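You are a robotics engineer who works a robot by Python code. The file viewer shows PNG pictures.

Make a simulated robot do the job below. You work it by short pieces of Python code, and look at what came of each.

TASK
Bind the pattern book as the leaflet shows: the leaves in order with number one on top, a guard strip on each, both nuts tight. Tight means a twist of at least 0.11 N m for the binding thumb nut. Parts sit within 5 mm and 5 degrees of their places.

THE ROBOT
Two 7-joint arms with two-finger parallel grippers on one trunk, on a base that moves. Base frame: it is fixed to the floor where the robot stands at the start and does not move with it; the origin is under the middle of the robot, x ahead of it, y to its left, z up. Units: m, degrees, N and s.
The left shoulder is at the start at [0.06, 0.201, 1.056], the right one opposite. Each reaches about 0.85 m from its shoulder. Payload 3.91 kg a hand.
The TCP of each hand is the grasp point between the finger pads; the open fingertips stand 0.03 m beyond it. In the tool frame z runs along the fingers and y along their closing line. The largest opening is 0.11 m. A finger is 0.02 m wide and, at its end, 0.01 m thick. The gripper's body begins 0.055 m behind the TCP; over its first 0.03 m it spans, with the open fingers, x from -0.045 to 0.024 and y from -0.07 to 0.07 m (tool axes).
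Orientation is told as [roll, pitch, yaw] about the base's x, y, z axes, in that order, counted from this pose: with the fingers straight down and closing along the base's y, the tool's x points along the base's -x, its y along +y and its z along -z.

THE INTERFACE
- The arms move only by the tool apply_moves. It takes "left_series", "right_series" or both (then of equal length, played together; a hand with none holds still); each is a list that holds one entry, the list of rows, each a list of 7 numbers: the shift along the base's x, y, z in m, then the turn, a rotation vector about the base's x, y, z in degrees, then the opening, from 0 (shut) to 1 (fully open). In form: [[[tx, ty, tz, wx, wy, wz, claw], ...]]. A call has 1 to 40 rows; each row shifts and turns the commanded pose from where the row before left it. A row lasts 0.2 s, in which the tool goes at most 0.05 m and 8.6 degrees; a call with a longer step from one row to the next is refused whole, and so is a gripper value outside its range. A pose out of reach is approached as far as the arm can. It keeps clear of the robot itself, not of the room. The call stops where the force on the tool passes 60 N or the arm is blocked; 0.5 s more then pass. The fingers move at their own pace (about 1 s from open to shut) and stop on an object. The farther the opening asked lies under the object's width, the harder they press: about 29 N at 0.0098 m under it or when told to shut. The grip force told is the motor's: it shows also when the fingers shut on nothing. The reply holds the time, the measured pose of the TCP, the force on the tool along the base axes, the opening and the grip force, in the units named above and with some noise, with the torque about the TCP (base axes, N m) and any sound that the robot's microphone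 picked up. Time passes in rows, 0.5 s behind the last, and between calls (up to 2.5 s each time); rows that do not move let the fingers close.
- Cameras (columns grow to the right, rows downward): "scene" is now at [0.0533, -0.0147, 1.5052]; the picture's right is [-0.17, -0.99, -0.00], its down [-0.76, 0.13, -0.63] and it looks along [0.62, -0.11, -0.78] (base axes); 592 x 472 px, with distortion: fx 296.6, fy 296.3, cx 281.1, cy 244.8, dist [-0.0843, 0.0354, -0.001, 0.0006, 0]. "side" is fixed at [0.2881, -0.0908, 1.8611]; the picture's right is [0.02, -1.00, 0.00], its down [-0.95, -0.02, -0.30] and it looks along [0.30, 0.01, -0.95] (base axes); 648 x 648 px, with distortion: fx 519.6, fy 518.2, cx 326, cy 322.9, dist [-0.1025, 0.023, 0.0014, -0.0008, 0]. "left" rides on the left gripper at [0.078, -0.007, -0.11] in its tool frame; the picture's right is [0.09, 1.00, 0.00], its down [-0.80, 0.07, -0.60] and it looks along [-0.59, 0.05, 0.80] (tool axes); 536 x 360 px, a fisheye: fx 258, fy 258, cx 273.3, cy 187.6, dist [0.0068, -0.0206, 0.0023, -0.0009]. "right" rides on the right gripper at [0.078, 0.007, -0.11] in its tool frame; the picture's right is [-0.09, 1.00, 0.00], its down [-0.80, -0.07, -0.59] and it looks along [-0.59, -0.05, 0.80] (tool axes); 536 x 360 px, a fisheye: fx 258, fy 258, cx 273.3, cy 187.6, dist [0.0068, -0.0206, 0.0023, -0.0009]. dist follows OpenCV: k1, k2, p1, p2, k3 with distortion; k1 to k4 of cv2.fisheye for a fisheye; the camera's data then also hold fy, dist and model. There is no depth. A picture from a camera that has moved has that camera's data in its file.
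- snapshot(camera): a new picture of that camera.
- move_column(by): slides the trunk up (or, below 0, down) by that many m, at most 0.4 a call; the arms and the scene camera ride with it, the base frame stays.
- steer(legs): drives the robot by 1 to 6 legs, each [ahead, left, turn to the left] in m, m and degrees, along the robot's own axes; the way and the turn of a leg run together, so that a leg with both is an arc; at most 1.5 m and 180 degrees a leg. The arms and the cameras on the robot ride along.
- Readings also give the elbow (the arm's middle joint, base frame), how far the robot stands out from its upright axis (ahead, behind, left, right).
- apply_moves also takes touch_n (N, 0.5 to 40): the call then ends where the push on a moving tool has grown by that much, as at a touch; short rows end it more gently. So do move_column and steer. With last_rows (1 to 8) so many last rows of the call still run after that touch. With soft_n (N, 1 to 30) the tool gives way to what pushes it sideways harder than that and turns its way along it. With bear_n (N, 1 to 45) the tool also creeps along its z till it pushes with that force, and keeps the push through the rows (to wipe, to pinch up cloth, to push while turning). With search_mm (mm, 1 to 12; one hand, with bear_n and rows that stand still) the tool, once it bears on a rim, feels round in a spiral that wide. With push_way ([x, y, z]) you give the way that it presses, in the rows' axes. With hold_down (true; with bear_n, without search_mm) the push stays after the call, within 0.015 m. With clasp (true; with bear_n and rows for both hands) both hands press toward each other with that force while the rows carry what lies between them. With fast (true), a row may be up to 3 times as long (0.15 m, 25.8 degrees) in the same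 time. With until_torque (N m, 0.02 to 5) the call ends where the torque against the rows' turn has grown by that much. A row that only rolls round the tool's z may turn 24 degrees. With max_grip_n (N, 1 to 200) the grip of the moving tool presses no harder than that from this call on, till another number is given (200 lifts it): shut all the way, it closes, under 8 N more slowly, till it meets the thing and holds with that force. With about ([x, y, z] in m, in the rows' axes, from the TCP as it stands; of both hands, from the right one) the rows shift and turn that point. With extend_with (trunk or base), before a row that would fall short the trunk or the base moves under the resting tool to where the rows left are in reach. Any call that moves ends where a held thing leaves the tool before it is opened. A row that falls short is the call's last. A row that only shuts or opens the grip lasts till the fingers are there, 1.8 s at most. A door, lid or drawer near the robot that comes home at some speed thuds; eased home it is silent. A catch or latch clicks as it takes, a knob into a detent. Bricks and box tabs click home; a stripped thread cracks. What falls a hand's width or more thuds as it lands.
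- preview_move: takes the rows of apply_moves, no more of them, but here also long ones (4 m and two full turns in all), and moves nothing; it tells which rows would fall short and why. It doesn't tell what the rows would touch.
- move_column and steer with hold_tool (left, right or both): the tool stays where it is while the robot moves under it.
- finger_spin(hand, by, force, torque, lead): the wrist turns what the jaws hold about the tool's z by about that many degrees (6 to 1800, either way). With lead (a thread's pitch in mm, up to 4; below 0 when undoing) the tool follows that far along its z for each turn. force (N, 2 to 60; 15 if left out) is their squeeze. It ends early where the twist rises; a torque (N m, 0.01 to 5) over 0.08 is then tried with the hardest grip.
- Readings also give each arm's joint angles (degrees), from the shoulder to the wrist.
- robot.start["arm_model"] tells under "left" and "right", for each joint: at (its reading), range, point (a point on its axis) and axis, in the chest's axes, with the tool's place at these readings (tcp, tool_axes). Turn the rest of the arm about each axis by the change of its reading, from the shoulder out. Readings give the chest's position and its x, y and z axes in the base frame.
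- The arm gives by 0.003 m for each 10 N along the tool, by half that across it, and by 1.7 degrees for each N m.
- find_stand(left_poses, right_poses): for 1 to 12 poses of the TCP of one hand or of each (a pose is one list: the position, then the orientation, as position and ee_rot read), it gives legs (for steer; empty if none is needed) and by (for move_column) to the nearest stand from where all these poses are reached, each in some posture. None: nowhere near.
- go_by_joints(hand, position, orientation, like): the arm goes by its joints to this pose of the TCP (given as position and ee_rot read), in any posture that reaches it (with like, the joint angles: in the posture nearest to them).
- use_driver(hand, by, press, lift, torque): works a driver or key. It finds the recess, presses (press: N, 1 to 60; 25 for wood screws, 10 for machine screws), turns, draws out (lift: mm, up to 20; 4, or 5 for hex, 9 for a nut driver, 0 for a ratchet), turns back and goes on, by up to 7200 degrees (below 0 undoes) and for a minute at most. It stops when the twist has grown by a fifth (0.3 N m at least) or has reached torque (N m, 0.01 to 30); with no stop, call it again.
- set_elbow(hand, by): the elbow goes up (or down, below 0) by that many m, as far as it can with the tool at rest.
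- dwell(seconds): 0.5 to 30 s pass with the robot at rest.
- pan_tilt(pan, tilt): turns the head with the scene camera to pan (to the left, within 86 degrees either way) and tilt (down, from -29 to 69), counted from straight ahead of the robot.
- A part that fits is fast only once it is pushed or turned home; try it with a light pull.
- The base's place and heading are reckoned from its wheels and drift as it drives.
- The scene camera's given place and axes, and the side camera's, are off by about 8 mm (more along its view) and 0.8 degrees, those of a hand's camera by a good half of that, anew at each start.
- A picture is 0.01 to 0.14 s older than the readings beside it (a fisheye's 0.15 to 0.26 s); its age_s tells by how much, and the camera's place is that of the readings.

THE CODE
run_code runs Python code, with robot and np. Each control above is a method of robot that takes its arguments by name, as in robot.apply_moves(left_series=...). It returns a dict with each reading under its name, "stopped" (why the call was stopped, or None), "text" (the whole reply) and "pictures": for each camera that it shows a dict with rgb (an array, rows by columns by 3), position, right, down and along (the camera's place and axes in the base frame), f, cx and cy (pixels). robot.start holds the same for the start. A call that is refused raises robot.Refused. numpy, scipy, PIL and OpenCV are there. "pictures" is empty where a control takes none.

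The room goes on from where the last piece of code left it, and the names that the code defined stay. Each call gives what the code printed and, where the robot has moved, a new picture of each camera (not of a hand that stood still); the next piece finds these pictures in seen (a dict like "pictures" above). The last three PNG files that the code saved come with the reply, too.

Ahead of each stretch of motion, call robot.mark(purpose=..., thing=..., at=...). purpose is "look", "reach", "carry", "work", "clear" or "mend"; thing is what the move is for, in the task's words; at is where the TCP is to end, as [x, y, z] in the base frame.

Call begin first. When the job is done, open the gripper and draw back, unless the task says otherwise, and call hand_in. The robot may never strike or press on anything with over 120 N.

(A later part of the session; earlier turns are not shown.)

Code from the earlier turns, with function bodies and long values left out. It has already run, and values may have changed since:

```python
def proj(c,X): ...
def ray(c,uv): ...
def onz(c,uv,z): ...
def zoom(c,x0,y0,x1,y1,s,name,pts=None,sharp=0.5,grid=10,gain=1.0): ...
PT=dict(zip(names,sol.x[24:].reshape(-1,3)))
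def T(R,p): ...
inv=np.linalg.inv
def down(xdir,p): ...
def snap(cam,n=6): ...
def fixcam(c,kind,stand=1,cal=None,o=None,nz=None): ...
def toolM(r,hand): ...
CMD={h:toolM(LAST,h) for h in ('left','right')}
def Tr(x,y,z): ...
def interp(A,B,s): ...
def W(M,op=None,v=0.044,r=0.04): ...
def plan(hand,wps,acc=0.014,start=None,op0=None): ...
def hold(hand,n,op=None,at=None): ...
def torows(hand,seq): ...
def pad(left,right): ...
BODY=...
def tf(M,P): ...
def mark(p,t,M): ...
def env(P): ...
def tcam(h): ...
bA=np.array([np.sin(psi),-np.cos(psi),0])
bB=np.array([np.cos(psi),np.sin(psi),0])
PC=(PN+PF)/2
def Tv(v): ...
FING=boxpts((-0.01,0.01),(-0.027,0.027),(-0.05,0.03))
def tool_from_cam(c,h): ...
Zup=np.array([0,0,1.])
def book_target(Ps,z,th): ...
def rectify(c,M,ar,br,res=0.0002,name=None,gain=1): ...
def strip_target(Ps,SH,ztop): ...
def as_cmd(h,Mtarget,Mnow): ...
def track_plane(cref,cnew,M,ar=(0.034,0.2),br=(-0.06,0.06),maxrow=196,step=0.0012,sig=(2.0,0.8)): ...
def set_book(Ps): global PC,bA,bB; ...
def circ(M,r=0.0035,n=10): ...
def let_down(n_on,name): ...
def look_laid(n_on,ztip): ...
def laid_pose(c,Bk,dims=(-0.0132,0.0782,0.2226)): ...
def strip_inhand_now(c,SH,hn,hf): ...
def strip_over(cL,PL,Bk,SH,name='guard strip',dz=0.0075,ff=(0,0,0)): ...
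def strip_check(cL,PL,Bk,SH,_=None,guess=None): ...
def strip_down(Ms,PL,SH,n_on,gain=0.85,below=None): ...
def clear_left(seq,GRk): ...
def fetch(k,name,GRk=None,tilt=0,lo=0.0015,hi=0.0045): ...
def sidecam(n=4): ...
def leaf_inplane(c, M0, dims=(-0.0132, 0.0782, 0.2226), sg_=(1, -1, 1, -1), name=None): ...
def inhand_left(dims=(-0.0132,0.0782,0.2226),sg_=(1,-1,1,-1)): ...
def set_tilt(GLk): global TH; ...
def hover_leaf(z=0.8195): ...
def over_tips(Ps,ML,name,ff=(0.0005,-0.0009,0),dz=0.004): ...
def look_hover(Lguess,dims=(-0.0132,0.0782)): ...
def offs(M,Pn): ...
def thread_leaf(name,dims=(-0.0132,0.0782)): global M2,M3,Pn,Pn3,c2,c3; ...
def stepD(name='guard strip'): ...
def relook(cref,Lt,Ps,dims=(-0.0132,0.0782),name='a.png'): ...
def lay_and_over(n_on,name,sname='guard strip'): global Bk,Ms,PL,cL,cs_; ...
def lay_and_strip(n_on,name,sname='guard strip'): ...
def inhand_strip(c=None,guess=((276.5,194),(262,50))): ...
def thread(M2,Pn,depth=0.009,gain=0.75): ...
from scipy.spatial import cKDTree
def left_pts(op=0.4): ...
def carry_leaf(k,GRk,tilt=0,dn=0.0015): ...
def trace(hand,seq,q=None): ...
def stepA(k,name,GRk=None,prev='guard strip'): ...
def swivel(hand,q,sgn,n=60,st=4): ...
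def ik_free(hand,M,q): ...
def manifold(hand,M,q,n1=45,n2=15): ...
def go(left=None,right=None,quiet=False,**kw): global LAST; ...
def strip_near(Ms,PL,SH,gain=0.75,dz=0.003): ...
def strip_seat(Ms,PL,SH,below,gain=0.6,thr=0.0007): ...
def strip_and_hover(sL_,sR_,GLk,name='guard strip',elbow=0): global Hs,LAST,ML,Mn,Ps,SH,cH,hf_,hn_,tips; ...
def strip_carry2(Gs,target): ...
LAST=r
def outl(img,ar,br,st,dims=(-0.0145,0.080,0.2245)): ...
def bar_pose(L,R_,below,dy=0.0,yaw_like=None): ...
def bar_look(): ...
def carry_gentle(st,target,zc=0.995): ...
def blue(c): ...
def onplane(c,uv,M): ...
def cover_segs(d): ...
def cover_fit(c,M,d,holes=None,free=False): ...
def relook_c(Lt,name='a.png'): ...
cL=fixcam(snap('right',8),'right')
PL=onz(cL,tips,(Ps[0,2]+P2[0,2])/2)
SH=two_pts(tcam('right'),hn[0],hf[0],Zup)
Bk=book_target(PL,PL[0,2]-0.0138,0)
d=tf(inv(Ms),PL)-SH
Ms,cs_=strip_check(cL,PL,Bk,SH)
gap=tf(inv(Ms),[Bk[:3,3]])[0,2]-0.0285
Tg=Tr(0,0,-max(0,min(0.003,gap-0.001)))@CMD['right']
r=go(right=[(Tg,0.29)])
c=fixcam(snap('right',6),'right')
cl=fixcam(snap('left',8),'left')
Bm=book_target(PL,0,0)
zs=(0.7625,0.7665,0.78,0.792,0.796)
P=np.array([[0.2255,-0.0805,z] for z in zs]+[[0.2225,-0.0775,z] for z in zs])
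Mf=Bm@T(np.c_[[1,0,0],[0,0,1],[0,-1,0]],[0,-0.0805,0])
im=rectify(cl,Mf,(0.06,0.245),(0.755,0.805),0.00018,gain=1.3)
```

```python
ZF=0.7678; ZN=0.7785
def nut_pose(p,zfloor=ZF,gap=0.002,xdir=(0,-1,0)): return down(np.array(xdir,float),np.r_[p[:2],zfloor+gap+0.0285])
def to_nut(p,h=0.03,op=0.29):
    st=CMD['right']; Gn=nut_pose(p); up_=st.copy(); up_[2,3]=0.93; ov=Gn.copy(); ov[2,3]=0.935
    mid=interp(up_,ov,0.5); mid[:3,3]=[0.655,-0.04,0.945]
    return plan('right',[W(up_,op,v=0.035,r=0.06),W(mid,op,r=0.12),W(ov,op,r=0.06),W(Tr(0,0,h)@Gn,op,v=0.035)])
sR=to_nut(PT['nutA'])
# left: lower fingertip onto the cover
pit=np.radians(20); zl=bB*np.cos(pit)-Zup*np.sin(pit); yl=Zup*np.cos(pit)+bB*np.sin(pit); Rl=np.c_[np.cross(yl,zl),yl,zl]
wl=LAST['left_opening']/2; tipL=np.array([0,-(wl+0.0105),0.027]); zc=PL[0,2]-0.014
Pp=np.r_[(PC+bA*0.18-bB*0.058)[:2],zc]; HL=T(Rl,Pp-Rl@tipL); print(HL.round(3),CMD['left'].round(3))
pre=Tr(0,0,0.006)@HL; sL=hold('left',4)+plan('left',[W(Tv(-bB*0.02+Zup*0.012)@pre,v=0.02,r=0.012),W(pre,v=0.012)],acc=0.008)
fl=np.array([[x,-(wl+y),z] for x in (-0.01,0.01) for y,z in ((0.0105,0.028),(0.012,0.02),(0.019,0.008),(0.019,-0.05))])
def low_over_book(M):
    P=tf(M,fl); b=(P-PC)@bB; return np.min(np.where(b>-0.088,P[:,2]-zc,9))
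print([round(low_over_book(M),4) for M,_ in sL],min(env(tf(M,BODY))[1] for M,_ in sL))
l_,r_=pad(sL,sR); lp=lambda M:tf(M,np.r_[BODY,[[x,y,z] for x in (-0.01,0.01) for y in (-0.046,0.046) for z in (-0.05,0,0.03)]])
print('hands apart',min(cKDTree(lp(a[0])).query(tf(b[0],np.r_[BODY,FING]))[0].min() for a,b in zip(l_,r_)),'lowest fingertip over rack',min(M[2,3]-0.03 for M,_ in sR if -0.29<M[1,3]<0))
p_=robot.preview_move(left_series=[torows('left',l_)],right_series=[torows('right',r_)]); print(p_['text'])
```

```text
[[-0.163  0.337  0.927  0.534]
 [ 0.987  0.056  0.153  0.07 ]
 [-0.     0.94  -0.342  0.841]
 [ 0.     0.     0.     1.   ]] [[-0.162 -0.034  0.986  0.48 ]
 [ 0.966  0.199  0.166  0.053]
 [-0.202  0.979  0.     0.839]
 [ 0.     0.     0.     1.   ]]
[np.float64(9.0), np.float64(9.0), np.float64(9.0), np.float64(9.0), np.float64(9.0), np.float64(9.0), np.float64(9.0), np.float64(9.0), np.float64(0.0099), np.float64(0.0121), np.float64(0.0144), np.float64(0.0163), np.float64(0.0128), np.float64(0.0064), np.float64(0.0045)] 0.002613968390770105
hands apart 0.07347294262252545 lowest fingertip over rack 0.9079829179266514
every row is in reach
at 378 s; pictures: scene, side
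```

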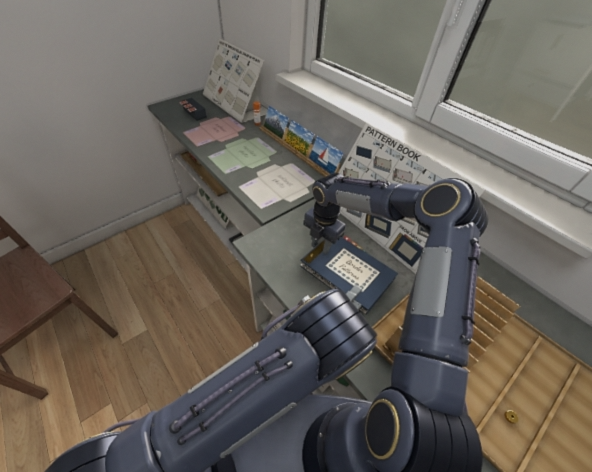

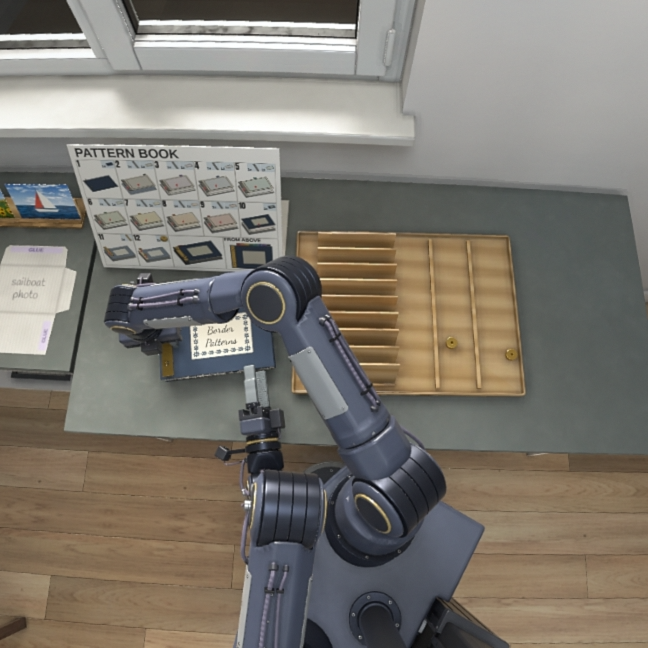

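```python
mark('reach','first thumb nut',sR[-1][0]); r=go(left=sL,right=sR+[sR[-1]]); print(r['right_elbow'],r['left_elbow'])
cN=fixcam(snap('right',8),'right'); p=proj(cN,[np.r_[PT['nutA'][:2],ZN]])[0]; zoom(cN,p[0]-30,p[1]-30,p[0]+31,p[1]+36,14,'a.png',pts=[p],grid=5,sharp=0,gain=1.3)
```

```text
left [0.5338, 0.0687, 0.8488] err mm [ 0.  -1.8  1.7] deg [-0.33 -0.46  0.65] F [0.8, 0.7, 0.1] T [-0.05, 0.02, -0.04] open 0.0556 0.1 q [-71, 84, -25, 96, 4, -49, -74]
right [0.5927, -0.3576, 0.829] err mm [-0.5 -0.4  0.7] deg [ 0.1 -0.3  0.1] F [-0.7, 0.6, 0.3] T [0.0, -0.01, 0.01] open 0.0323 0.1 q [89, 19, 1, 116, -2, 24, -116]
t 382.8 chest [0.0795, -0.1553, 1.0563] stopped: None ["left joints allow a turn about the tool's z of: [40.0, -360.0]", "right joints allow a turn about the tool's z of: [350.0, -90.0]"]
[0.4706, -0.3013, 1.3197] [0.2348, -0.0475, 1.1984]
at 383 s; pictures: scene, right, left, side, a.png
```

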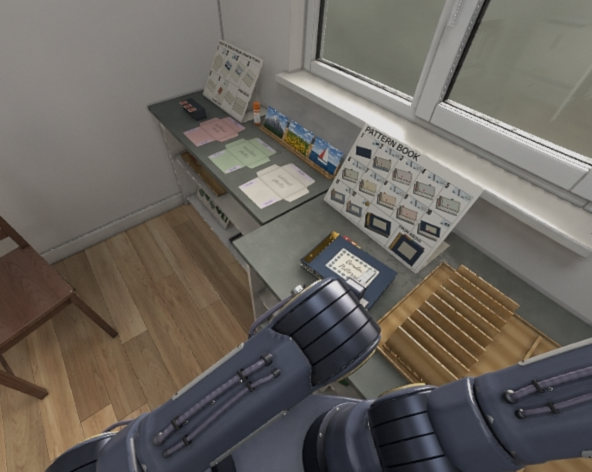

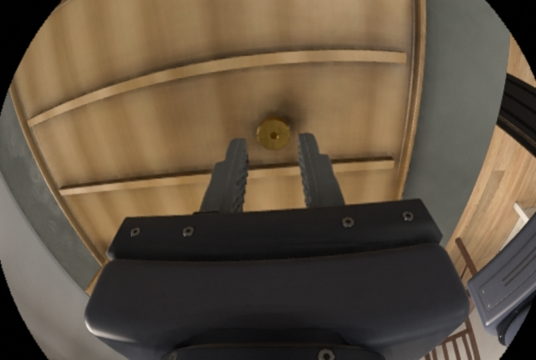

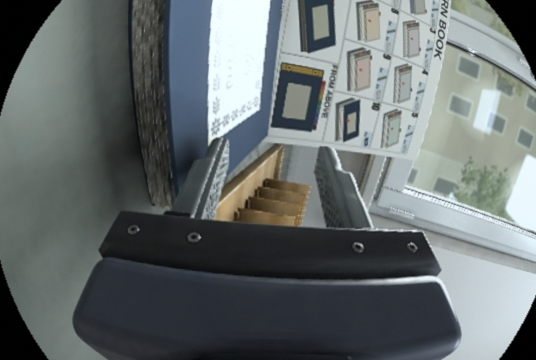

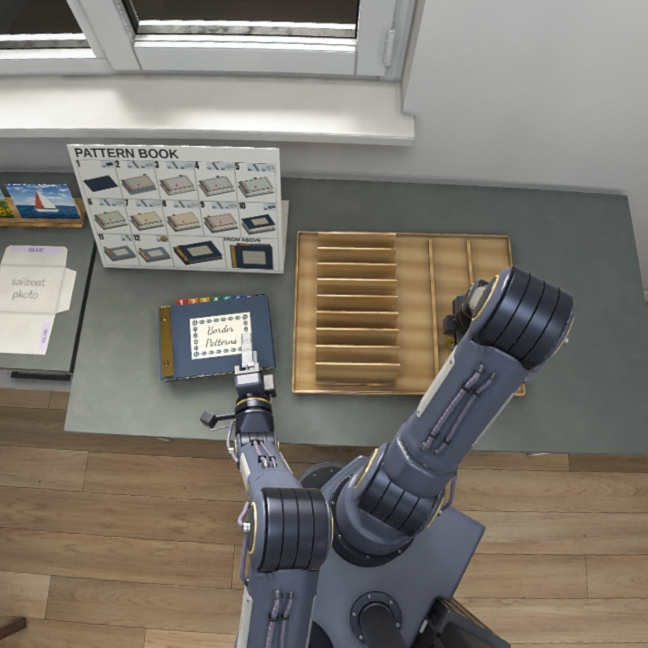

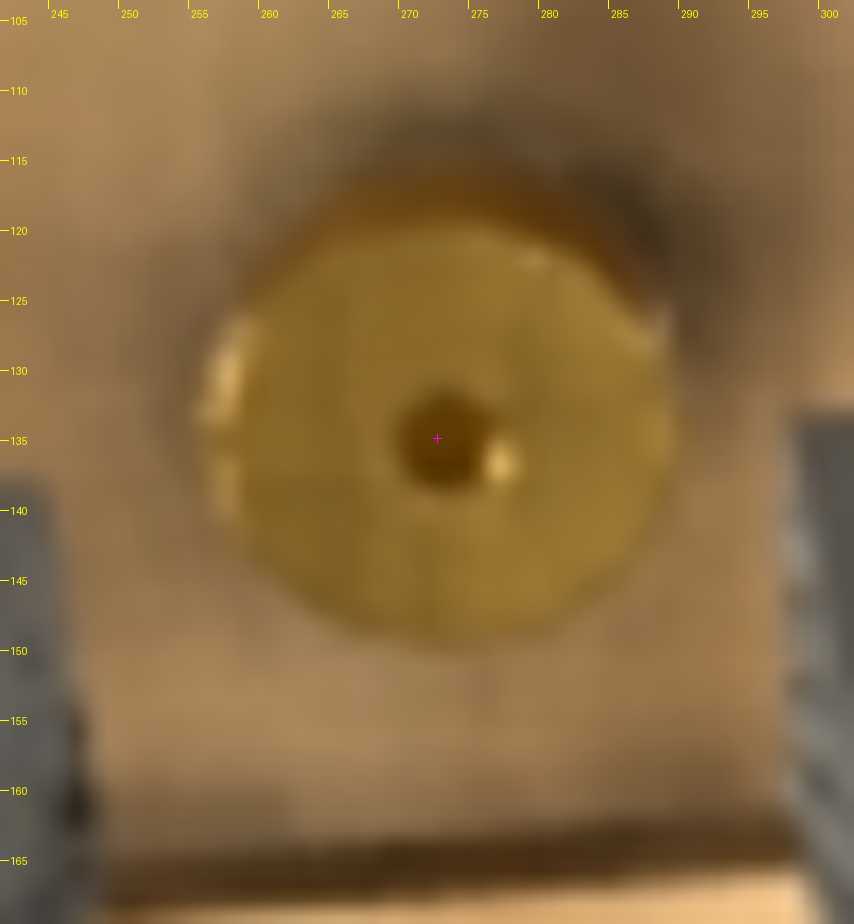

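```python
mark('work','pattern book',HL)
r=go(left=hold('left',5),bear_n=6,push_way=[0,0,-1],hold_down=True); print(r['text'][-500:]); CMD['left']=toolM(r,'left')
Mn=tool_from_cam(cN,'right'); pn=onz(cN,np.array([[273.4,135.1]]),0.7775)[0]; print(pn)
Gn=as_cmd('right',nut_pose(pn,gap=0.002),Mn); mark('reach','first thumb nut',Gn)
r=go(right=plan('right',[W(Tr(0,0,0.012)@Gn,0.29,v=0.012,r=0.004),W(Tr(0,0,0.0)@Gn,0.29,v=0.006)],acc=0.006))
cN2=fixcam(snap('right',8),'right'); p=proj(cN2,[pn])[0]; zoom(cN2,p[0]-30,p[1]-30,p[0]+31,p[1]+36,14,'a.png',pts=[p],grid=5,sharp=0,gain=1.5)
```

```text
left [0.532, 0.068, 0.8397] err mm [-1.8 -2.5 -7.4] deg [-0.2  -0.64  0.55] F [-1.0, 0.1, 5.3] T [0.05, -0.03, 0.03] open 0.0551 0.1 q [-70, 85, -25, 95, 5, -50, -74]
right [0.5924, -0.3577, 0.8295] err mm [-0.8 -0.5  1.2] deg [ 0.1 -0.4  0.2] F [0.4, 0.3, 0.5] T [0.01, 0.02, 0.01] open 0.0323 0.0 q [89, 19, 1, 116, -2, 24, -116]
t 384.0 chest [0.0791, -0.1554, 1.0565] stopped: None ['left_mean force: [-0.19, -0.06, 0.9]', 'right_mean force: [-0.12, -0.28, 0.1]', "left joints allow a turn about the tool's z of: [40.0, -360.0]"]
right_opening: 0.0323
right_grasp_force: 0.0
right_joint angles: [89.4, 19.1, 1.2, 116.0, -1.8, 24.4, -115.9]
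right_elbow: [0.4706, -0.3013, 1.3197]
left joints allow a turn about the tool's z of: [40.0, -360.0]
trunk travel left (down, up): [-0.5, 0.09]
robot x, y, heading: [0.0781, -0.1527, 61.2]
stands out: [0.448, 0.287, 0.289, 0.609]
chest position: [0.0791, -0.1554, 1.0565]
chest axes: [[0.4824, 0.876, -0.0005], [-0.876, 0.4824, 0.0019], [0.0019, -0.0005, 1.0]]
head pan, tilt: [-9.6, 50.8]
[ 0.5929 -0.3565  0.7775]
left [0.5322, 0.0679, 0.8396] err mm [ 0.2 -0.1 -0.1] deg [ 0.23 -0.16  0.1 ] F [-0.5, 0.9, 4.6] T [0.1, -0.04, 0.02] open 0.0551 0.0 q [-70, 85, -25, 95, 5, -50, -74]
right [0.5926, -0.3573, 0.7995] err mm [-0.3 -0.4  1.2] deg [-0.09 -0.38 -0.07] F [0.6, 0.2, -0.4] T [-0.02, -0.01, -0.02] open 0.0323 0.1 q [88, 24, 0, 115, -2, 20, -115]
t 385.3 chest [0.0793, -0.1554, 1.0563] stopped: None ["right joints allow a turn about the tool's z of: [350.0, -100.0]"]
at 385 s; pictures: scene, right, left, side, a.png
```

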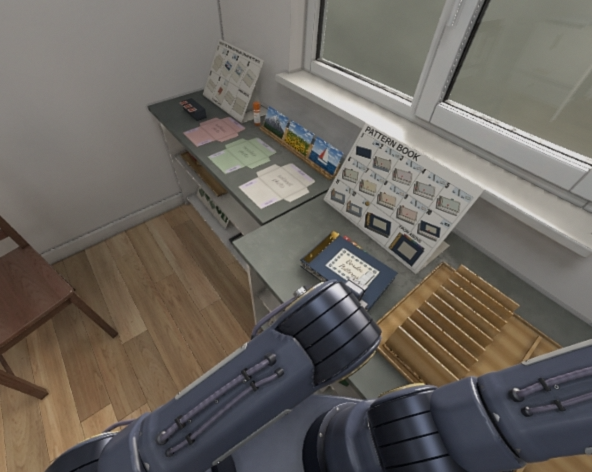

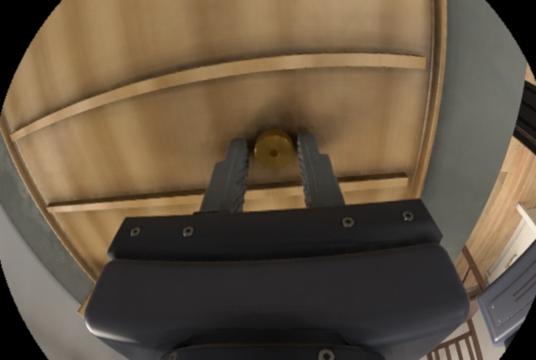

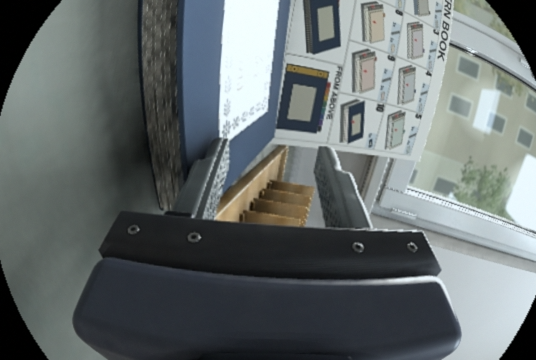

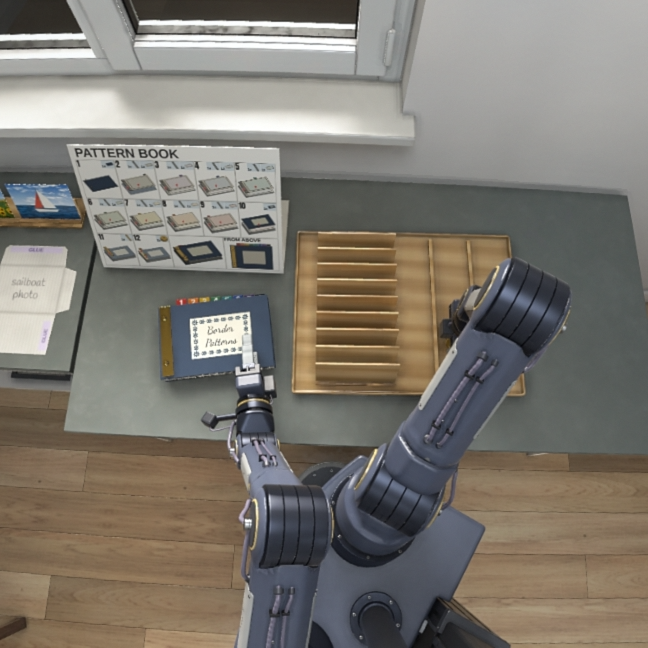

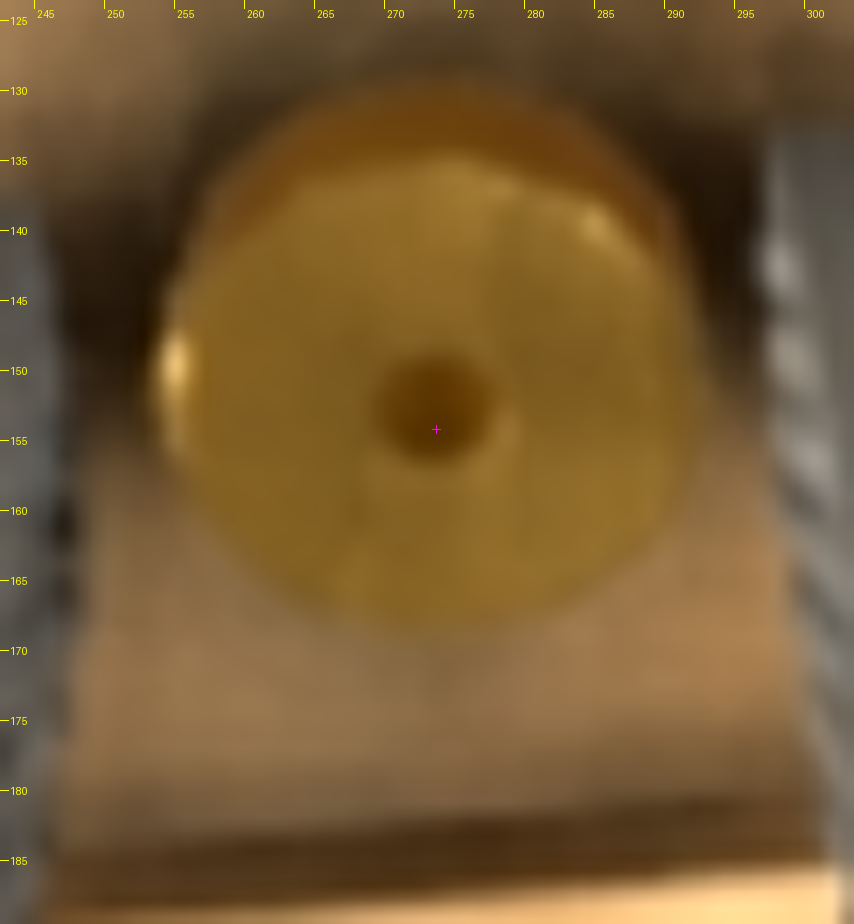

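```python
tc=tcam('right')
for z in (0.018,0.02,0.022,0.024,0.026):
    P=onz(tc,np.array([[273.4,152.8],[253.8,153.5],[292.8,151.8],[273.5,135.0],[273.5,168.8]]),z); xf=P[3,0]
    v=ray(tc,np.array([[273.2,129.2]]))[0]; zb=tc['position'][2]+(xf-tc['position'][0])/v[0]*v[2]
    P1=onz(tc,np.array([[273.4,135.1],[256.5,135.5],[290,134.3]]),z+0.0298)
    print(z,'centre',P[0,:2].round(4),'D',np.linalg.norm(P[1]-P[2]).round(4),np.linalg.norm(P[3]-P[4]).round(4),'bottom z',round(zb,4),'| hover',P1[0,:2].round(4),np.linalg.norm(P1[1]-P1[2]).round(4))
# camera step between the two pictures from the rails' ends
print(tf(inv(tool_from_cam(cN,'right')),[tool_from_cam(cN2,'right')[:3,3]]))
```

```text
0.018 centre [0.003  0.0009] D 0.0242 0.0239 bottom z 0.0266 | hover [0.0011 0.0007] 0.0242
0.02 centre [0.0019 0.0008] D 0.0245 0.0243 bottom z 0.0288 | hover [0.0002 0.0006] 0.0245
0.022 centre [0.0008 0.0007] D 0.0248 0.0246 bottom z 0.0309 | hover [-0.0007  0.0006] 0.0248
0.024 centre [-0.0003  0.0006] D 0.0252 0.0249 bottom z 0.033 | hover [-0.0017  0.0005] 0.025
0.026 centre [-0.0014  0.0005] D 0.0255 0.0253 bottom z 0.0351 | hover [-0.0026  0.0004] 0.0253
[[-0.0007 -0.0004  0.03  ]]
at 385 s; pictures: none, as the robot has not moved
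```

```python
G2=Tr(0,0,-0.002)@CMD['right']
r=go(right=[(interp(CMD['right'],G2,0.6),0.29),(G2,0.29),(G2,0)])
cN3=fixcam(snap('right',8),'right'); zoom(cN3,243,124,304,190,14,'a.png',grid=5,sharp=0,gain=1.5)
```

```text
left [0.5322, 0.0679, 0.8396] err mm [ 0.2 -0.1 -0.1] deg [ 0.25 -0.26  0.1 ] F [-1.0, -0.5, 6.5] T [0.06, -0.06, 0.05] open 0.0548 0.1 q [-70, 85, -25, 95, 5, -50, -74]
right [0.5925, -0.3572, 0.798] err mm [-0.4 -0.3  1.7] deg [-0.09 -0.28  0.03] F [0.1, -0.3, 0.6] T [-0.02, 0.01, 0.0] open 0.0221 29.5 q [88, 25, 0, 115, -2, 20, -114]
t 386.4 chest [0.0791, -0.1554, 1.0563] stopped: None ["right joints allow a turn about the tool's z of: [350.0, -100.0]"]
at 386 s; pictures: scene, right, side, a.png
```

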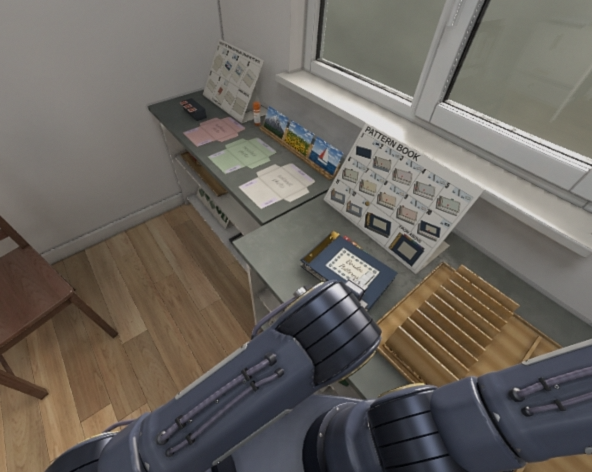

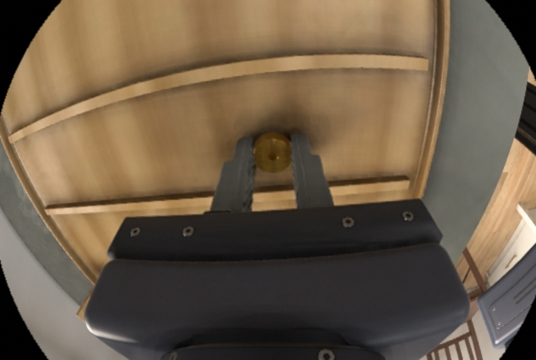

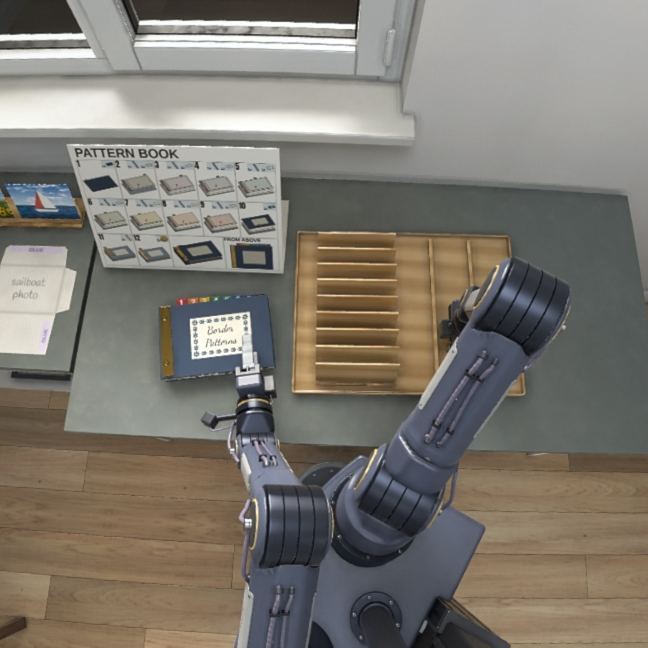

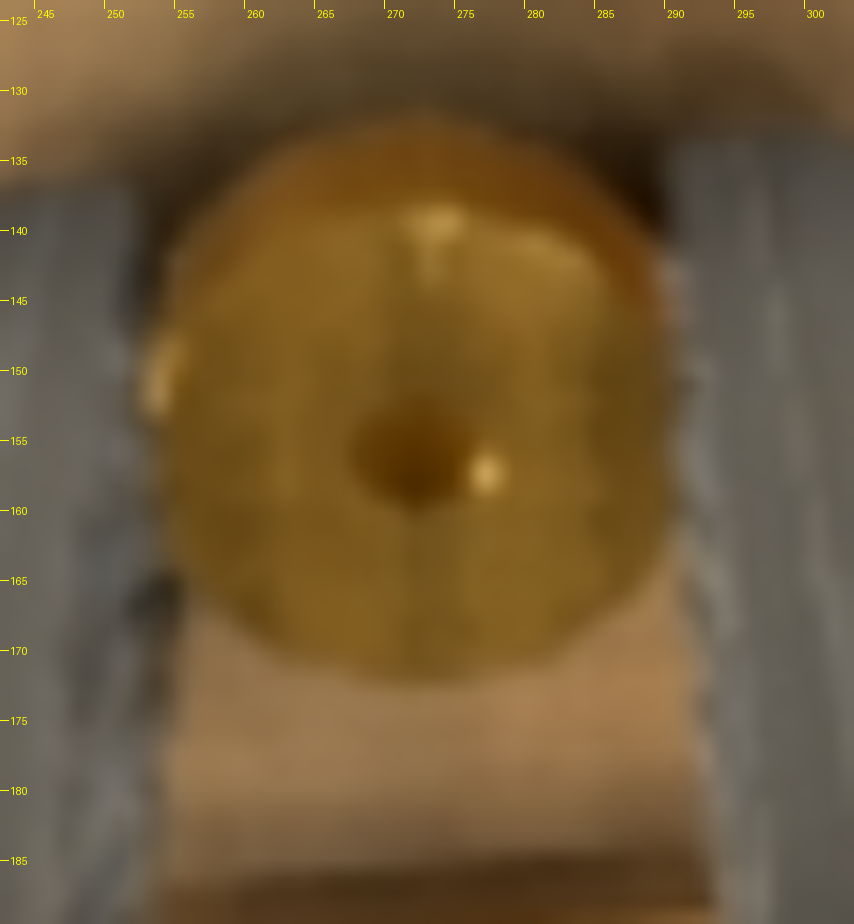

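```python
for z in (0.019,0.02,0.021,0.022):
    P=onz(tc,np.array([[272.3,156.0],[272.5,138.0],[272.5,172.3]]),z); v=ray(tc,np.array([[272.5,131.6]]))[0]; zb=tc['position'][2]+(P[1,0]-tc['position'][0])/v[0]*v[2]
    print(z,P[0].round(4),np.linalg.norm(P[1]-P[2]).round(4),round(zb,4))
NH=onz(tc,np.array([[272.3,156.0]]),0.0208)[0]; NB=0.0297
def nut_hover(P): return down(bB,np.r_[(P-bB*0.014)[:2],P[2]+0.052])
def nut_carry(target):
    st=CMD['right']; up_=st.copy(); up_[2,3]=0.94; ov=target.copy(); ov[2,3]=0.945
    mid=interp(up_,ov,0.5); mid[:3,3]=[0.665,0.0,0.955]; m2=interp(up_,ov,0.8); m2[:3,3]=[0.65,0.16,0.955]
    return plan('right',[W(Tr(0,0,0.015)@st,0,v=0.015,r=0.004),W(up_,0,v=0.04,r=0.06),W(mid,0,r=0.1),W(m2,0,r=0.08),W(ov,0,r=0.06),W(target,0,v=0.03)],acc=0.011)
sR=nut_carry(nut_hover(PL[0])); lpts=cKDTree(lp(CMD['left']))
print(len(sR),'hands apart',min(lpts.query(tf(M,np.r_[BODY,FING]))[0].min() for M,_ in sR))
p_=robot.preview_move(right_series=[torows('right',sR)]); print(p_['text'])
```

```text
0.019 [ 0.0002 -0.      0.019 ] 0.0248 0.0284
0.02 [-0.0004 -0.0001  0.02  ] 0.025 0.0295
0.021 [-0.001  -0.0001  0.021 ] 0.0252 0.0305
0.022 [-0.0015 -0.0002  0.022 ] 0.0253 0.0316
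26 hands apart 0.055290868548882675
every row is in reach
at 386 s; pictures: scene, side
```

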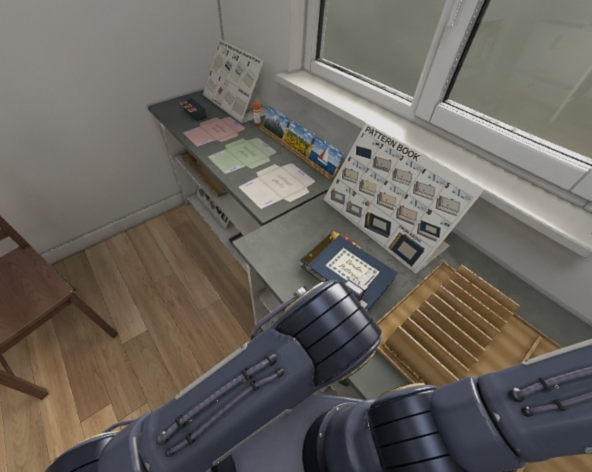

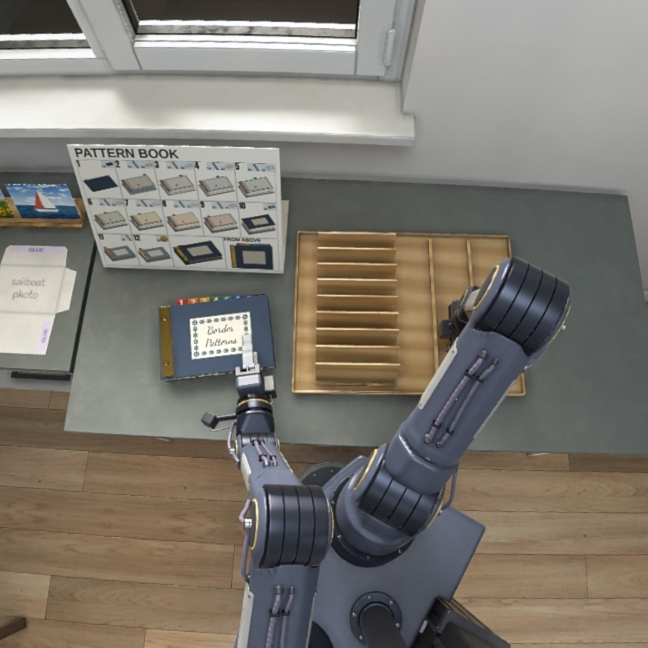

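```python
mark('carry','first thumb nut',sR[-1][0]); r=go(right=sR+[sR[-1]]); print(r['right_elbow'])
cP=fixcam(snap('right',8),'right'); cPt,p,rms,n=track_plane(cL,cP,Bk,ar=(0.04,0.15),br=(-0.055,0.055)); print(p[:3]*1000,rms,n)
pr=proj(cPt,PL); print(pr,tf(inv(tool_from_cam(cPt,'right')),PL).round(4))
zoom(cP,243,95,304,180,11,'a.png',pts=np.r_[pr,proj(tc,[NH])],grid=5,sharp=0,gain=1.0)
```

```text
left [0.5323, 0.068, 0.8396] err mm [ 0.3  0.  -0.1] deg [ 0.13 -0.18  0.  ] F [0.6, -0.5, 6.7] T [0.07, -0.06, 0.01] open 0.0548 0.1 q [-71, 85, -25, 95, 5, -50, -75]
right [0.5102, 0.2481, 0.8593] err mm [-0.6 -1.  -2.6] deg [0.49 0.08 0.15] F [-0.5, -0.7, -0.6] T [0.01, 0.0, 0.02] open 0.0221 29.0 q [16, 56, 31, 80, -53, 62, -94]
t 392.1 chest [0.0801, -0.1533, 1.0564] stopped: None ["right joints allow a turn about the tool's z of: [290.0, -80.0]"]
[0.5343, -0.0313, 1.2073]
[0.6946 1.2952 1.6766] 0.7977333207081323 7014
[[270.494  116.4144]
 [256.4456 -25.9314]] [[ 0.0147 -0.0002  0.0506]
 [ 0.1144 -0.0002  0.0504]]
at 392 s; pictures: scene, right, side, a.png
```

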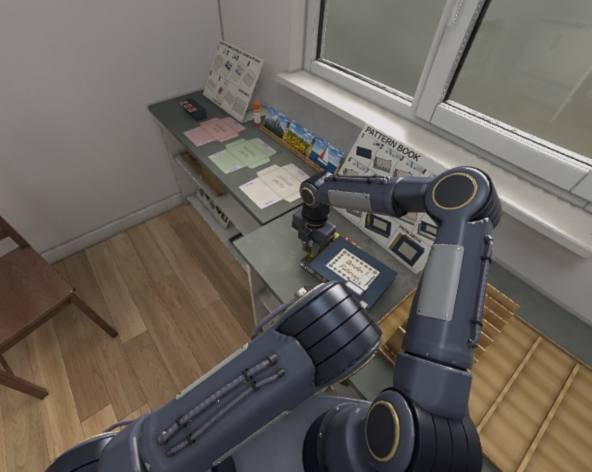

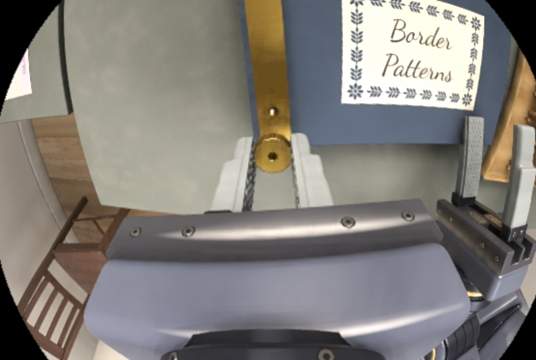

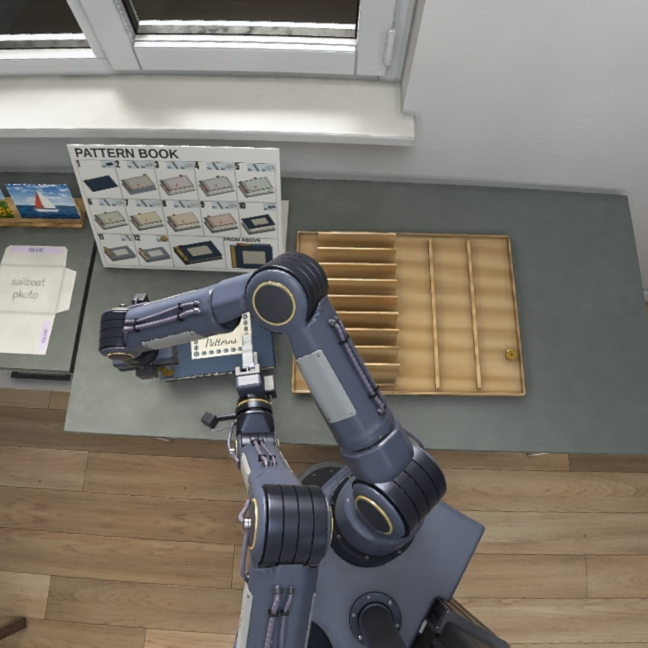

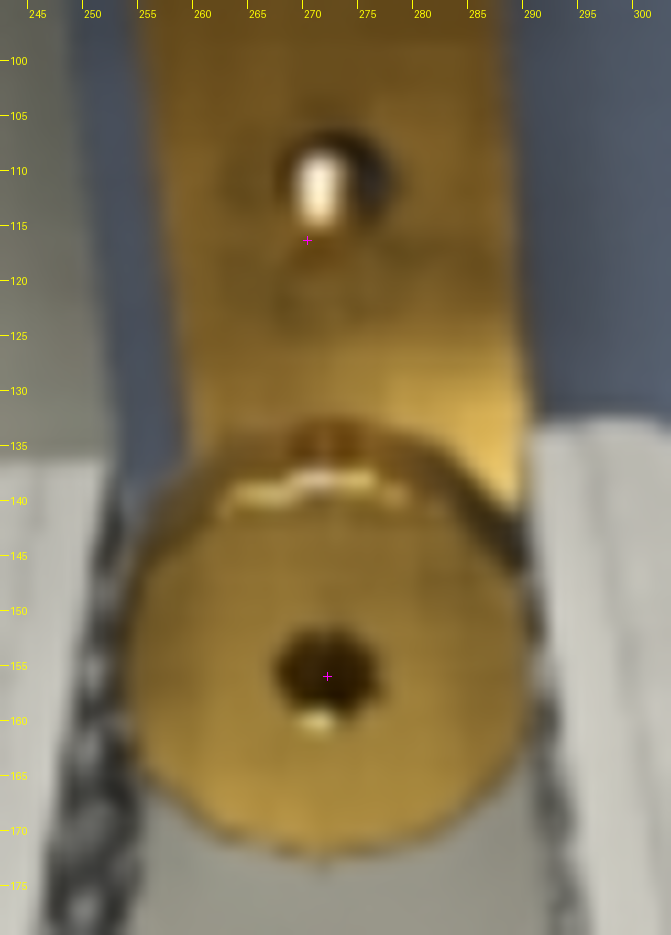

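```python
Pt=onz(cPt,np.array([[271.1,116.6]]),PL[0,2])[0]; cR=cPt
def nut_check(cR,Pt,NH,br_=(-0.055,0.055)):
    c=fixcam(snap('right',6),'right'); c,p,rms,n=track_plane(cR,c,Bk,ar=(0.04,0.15),br=br_); M=tool_from_cam(c,'right'); t=tf(inv(M),[Pt])[0]
    print('tip in tool mm',(t*1000).round(2),'minus hole',((t-NH)*1000)[:2].round(2),'lean deg',np.degrees(M[:2,2]).round(2),'rms',round(rms,2),n)
    zoom(c,243,105,304,180,11,'a.png',pts=np.r_[proj(c,[Pt]),proj(tc,[NH])],grid=5,sharp=0); return M,t,c
def nut_goal(Pt,NH,zt): 
    M=down(bB,[0,0,0]); M[:3,3]=Pt-M[:3,:3]@np.r_[NH[:2],zt]; return M
Mn=tool_from_cam(cR,'right'); Mg=nut_goal(Pt,NH,NB+0.003)
Tg=CMD['right'].copy(); Tg[:3,3]+=Mg[:3,3]-Mn[:3,3]; mark('carry','first thumb nut',Tg)
s=plan('right',[W(Tr(0,0,0.007)@Tg,0,v=0.01,r=0.005),W(Tg,0,v=0.005)],acc=0.005); r=go(right=s+[s[-1]])
Mq,tq,cq=nut_check(cR,Pt,NH)
```

```text
left [0.5323, 0.068, 0.8396] err mm [ 0.3  0.  -0.1] deg [ 0.13 -0.18  0.  ] F [-0.3, -0.6, 5.2] T [0.08, -0.05, 0.02] open 0.0548 0.0 q [-71, 85, -25, 95, 5, -50, -75]
right [0.5247, 0.2518, 0.8447] err mm [-1.1 -0.   0.7] deg [0.48 0.18 0.25] F [-0.7, -0.1, 0.3] T [-0.01, -0.01, -0.01] open 0.0221 29.3 q [17, 58, 30, 77, -54, 62, -96]
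t 393.4 chest [0.0802, -0.1532, 1.0564] stopped: None ["right joints allow a turn about the tool's z of: [300.0, -80.0]"]
tip in tool mm [-0.29  0.42 35.76] minus hole [0.55 0.52] lean deg [-0.14  0.48] rms 0.47 6738
at 393 s; pictures: scene, right, side, a.png
```

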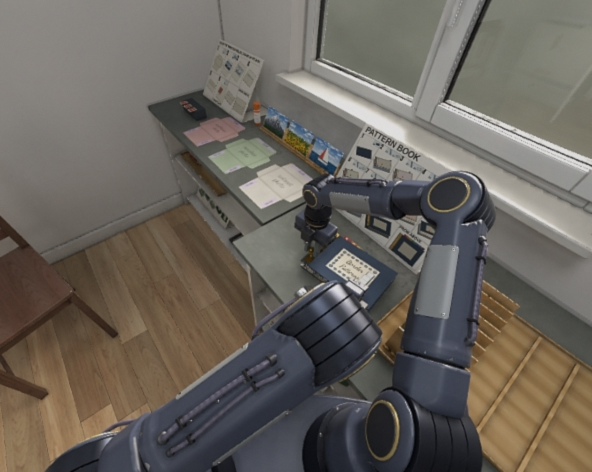

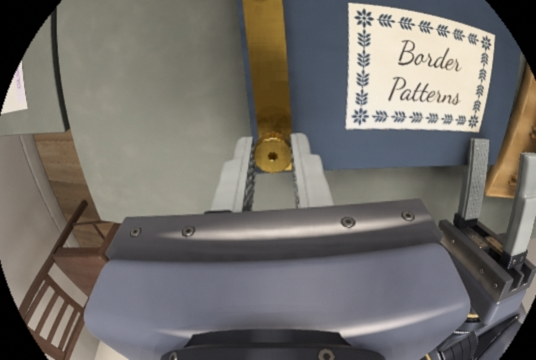

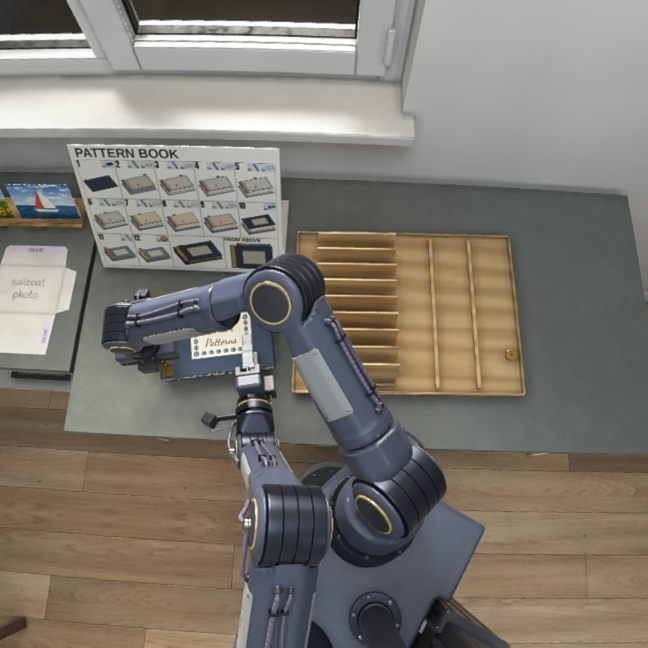

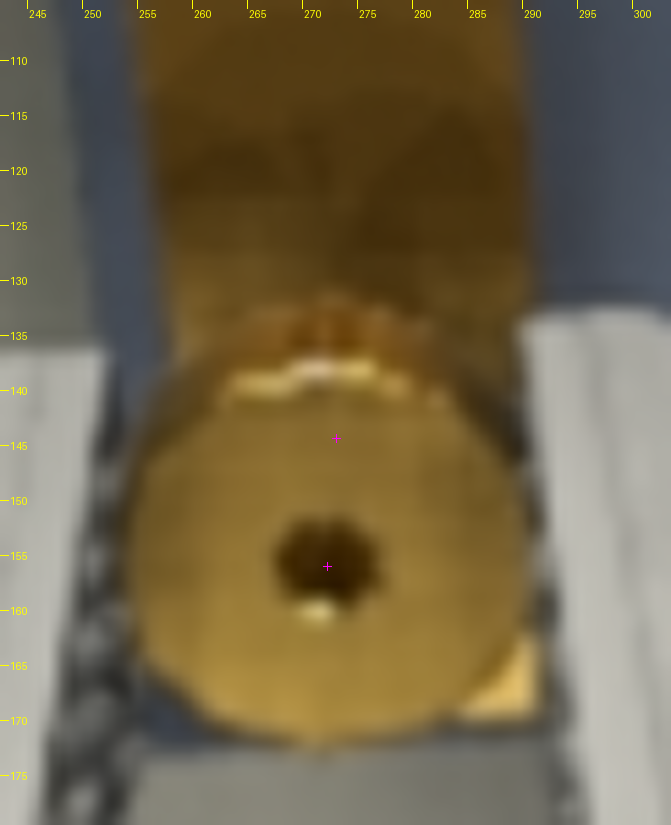

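```python
st=CMD['right'].copy(); dl=(tq-NH)[:2]*0.7
zs=np.r_[0.002,0.0035,np.arange(0.0047,0.0162,0.001)]
seq=[(st@Tr(dl[0]*min(1,(i+1)/2),dl[1]*min(1,(i+1)/2),z),0) for i,z in enumerate(zs)]
r=go(right=seq,touch_n=3); print(r['stopped'])
Mq,tq,cq=nut_check(cR,Pt,NH); print('tip inside the nut by',(NB-tq[2])*1000)
```

```text
left [0.5323, 0.068, 0.8396] err mm [ 0.3  0.  -0.1] deg [ 0.13 -0.18  0.  ] F [-1.1, -0.5, 6.0] T [0.07, -0.06, 0.0] open 0.0548 0.2 q [-71, 85, -25, 95, 5, -50, -75]
right [0.5243, 0.2521, 0.8379] err mm [0. 0. 0.] deg [0. 0. 0.] F [-0.4, -0.2, -0.6] T [-0.01, 0.0, -0.02] open 0.0221 28.6 q [17, 59, 30, 77, -54, 61, -96]
t 395.0 chest [0.0802, -0.1532, 1.0564] stopped: stopped in row 5 (right hand): the force on the tool changed by as much as was asked; the commanded pose now lies on the row's line, as far along as the tool got ["right joints allow a turn about the tool's z of: [300.0, -80.0]", "stopped in row 5 (right hand): the force on the tool changed by as much as was asked; the commanded pose now lies on the row's line, as far along as the tool got"]
stopped in row 5 (right hand): the force on the tool changed by as much as was asked; the commanded pose now lies on the row's line, as far along as the tool got
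tip in tool mm [ 0.07  0.45 28.77] minus hole [0.91 0.55] lean deg [-0.1   0.45] rms 0.46 6750
tip inside the nut by 0.9260905275678099
at 395 s; pictures: scene, right, side, a.png
```

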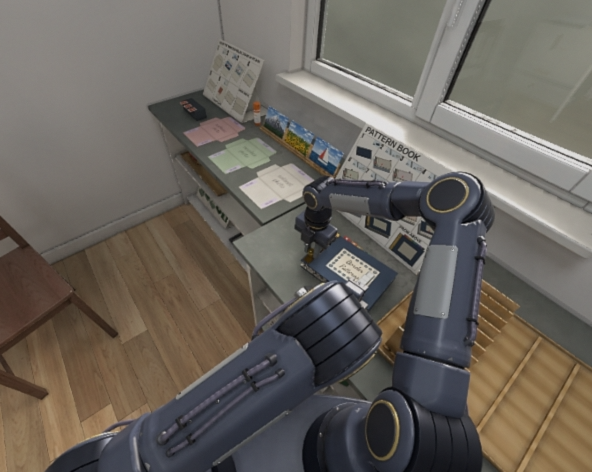

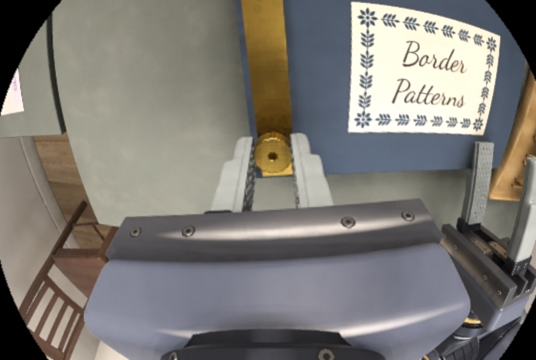

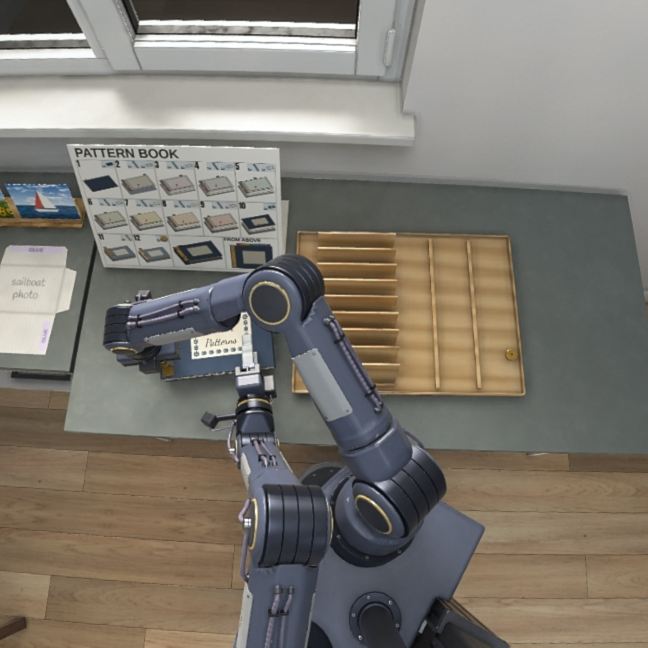

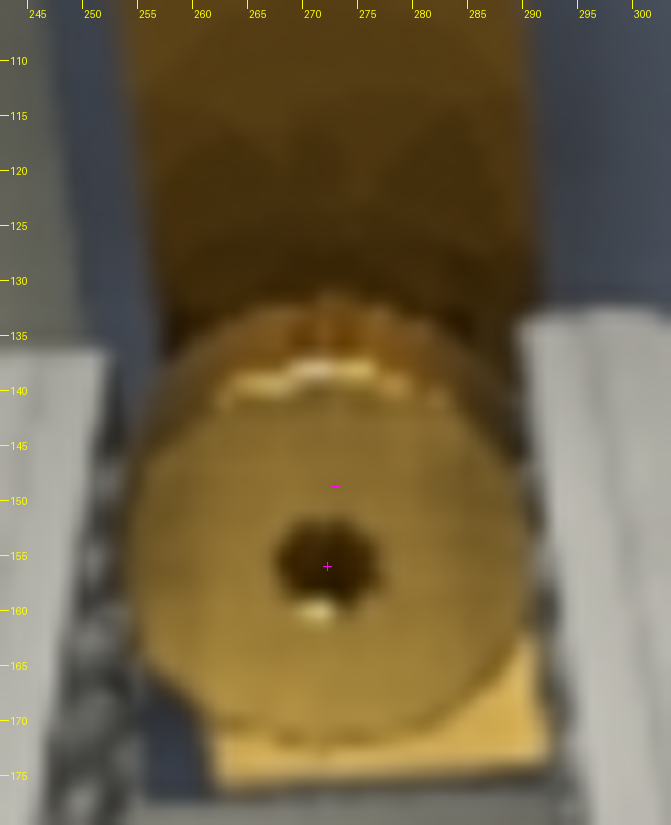

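```python
CMD['right']=T(st[:3,:3],CMD['right'][:3,3]); s0_=CMD['right'].copy(); dl=(tq-NH)[:2]
r=go(right=[(s0_@Tr(dl[0]*f,dl[1]*f,0),0) for f in (0.4,0.8,1,1,1)],bear_n=3); CMD['right']=T(st[:3,:3],toolM(r,'right')[:3,3])
print([l for l in r['text'].split('\n') if not l.startswith(('left_','right_p','right_e','chest','head','stands','robot','trunk'))])
Mq,tq,cq=nut_check(cR,Pt,NH); print('tip inside the nut by',(NB-tq[2])*1000)
```

```text
left [0.5323, 0.068, 0.8396] err mm [ 0.3  0.  -0.1] deg [ 0.15 -0.28  0.  ] F [-0.6, -0.3, 5.5] T [0.02, -0.08, 0.0] open 0.0548 0.0 q [-70, 86, -25, 95, 5, -50, -75]
right [0.5244, 0.2516, 0.8374] err mm [-0.9 -0.1 -0.5] deg [0.44 0.38 0.24] F [-3.8, -0.3, 2.2] T [0.01, 0.09, -0.02] open 0.0221 29.3 q [17, 59, 30, 77, -54, 61, -96]
t 396.2 chest [0.0798, -0.1534, 1.0564] stopped: None ['left_mean force: [-0.01, -0.69, 6.05]', 'right_mean force: [-2.48, -0.27, 2.18]', "right joints allow a turn about the tool's z of: [300.0, -80.0]"]
['time_s: 396.2', 'right_contact_force: [-3.8, -0.3, 2.2]', 'right_mean force: [-2.48, -0.27, 2.18]', 'right_wrist_torque: [0.01, 0.09, -0.02]', 'right_opening: 0.0221', 'right_grasp_force: 29.3', 'right_joint angles: [17.4, 58.8, 30.2, 77.1, -53.7, 61.2, -96.4]', "right joints allow a turn about the tool's z of: [300.0, -80.0]"]
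tip in tool mm [ 0.31  0.15 28.25] minus hole [1.15 0.25] lean deg [-0.41  0.48] rms 0.47 6746
tip inside the nut by 1.4464240651138014
at 396 s; pictures: scene, side, a.png
```

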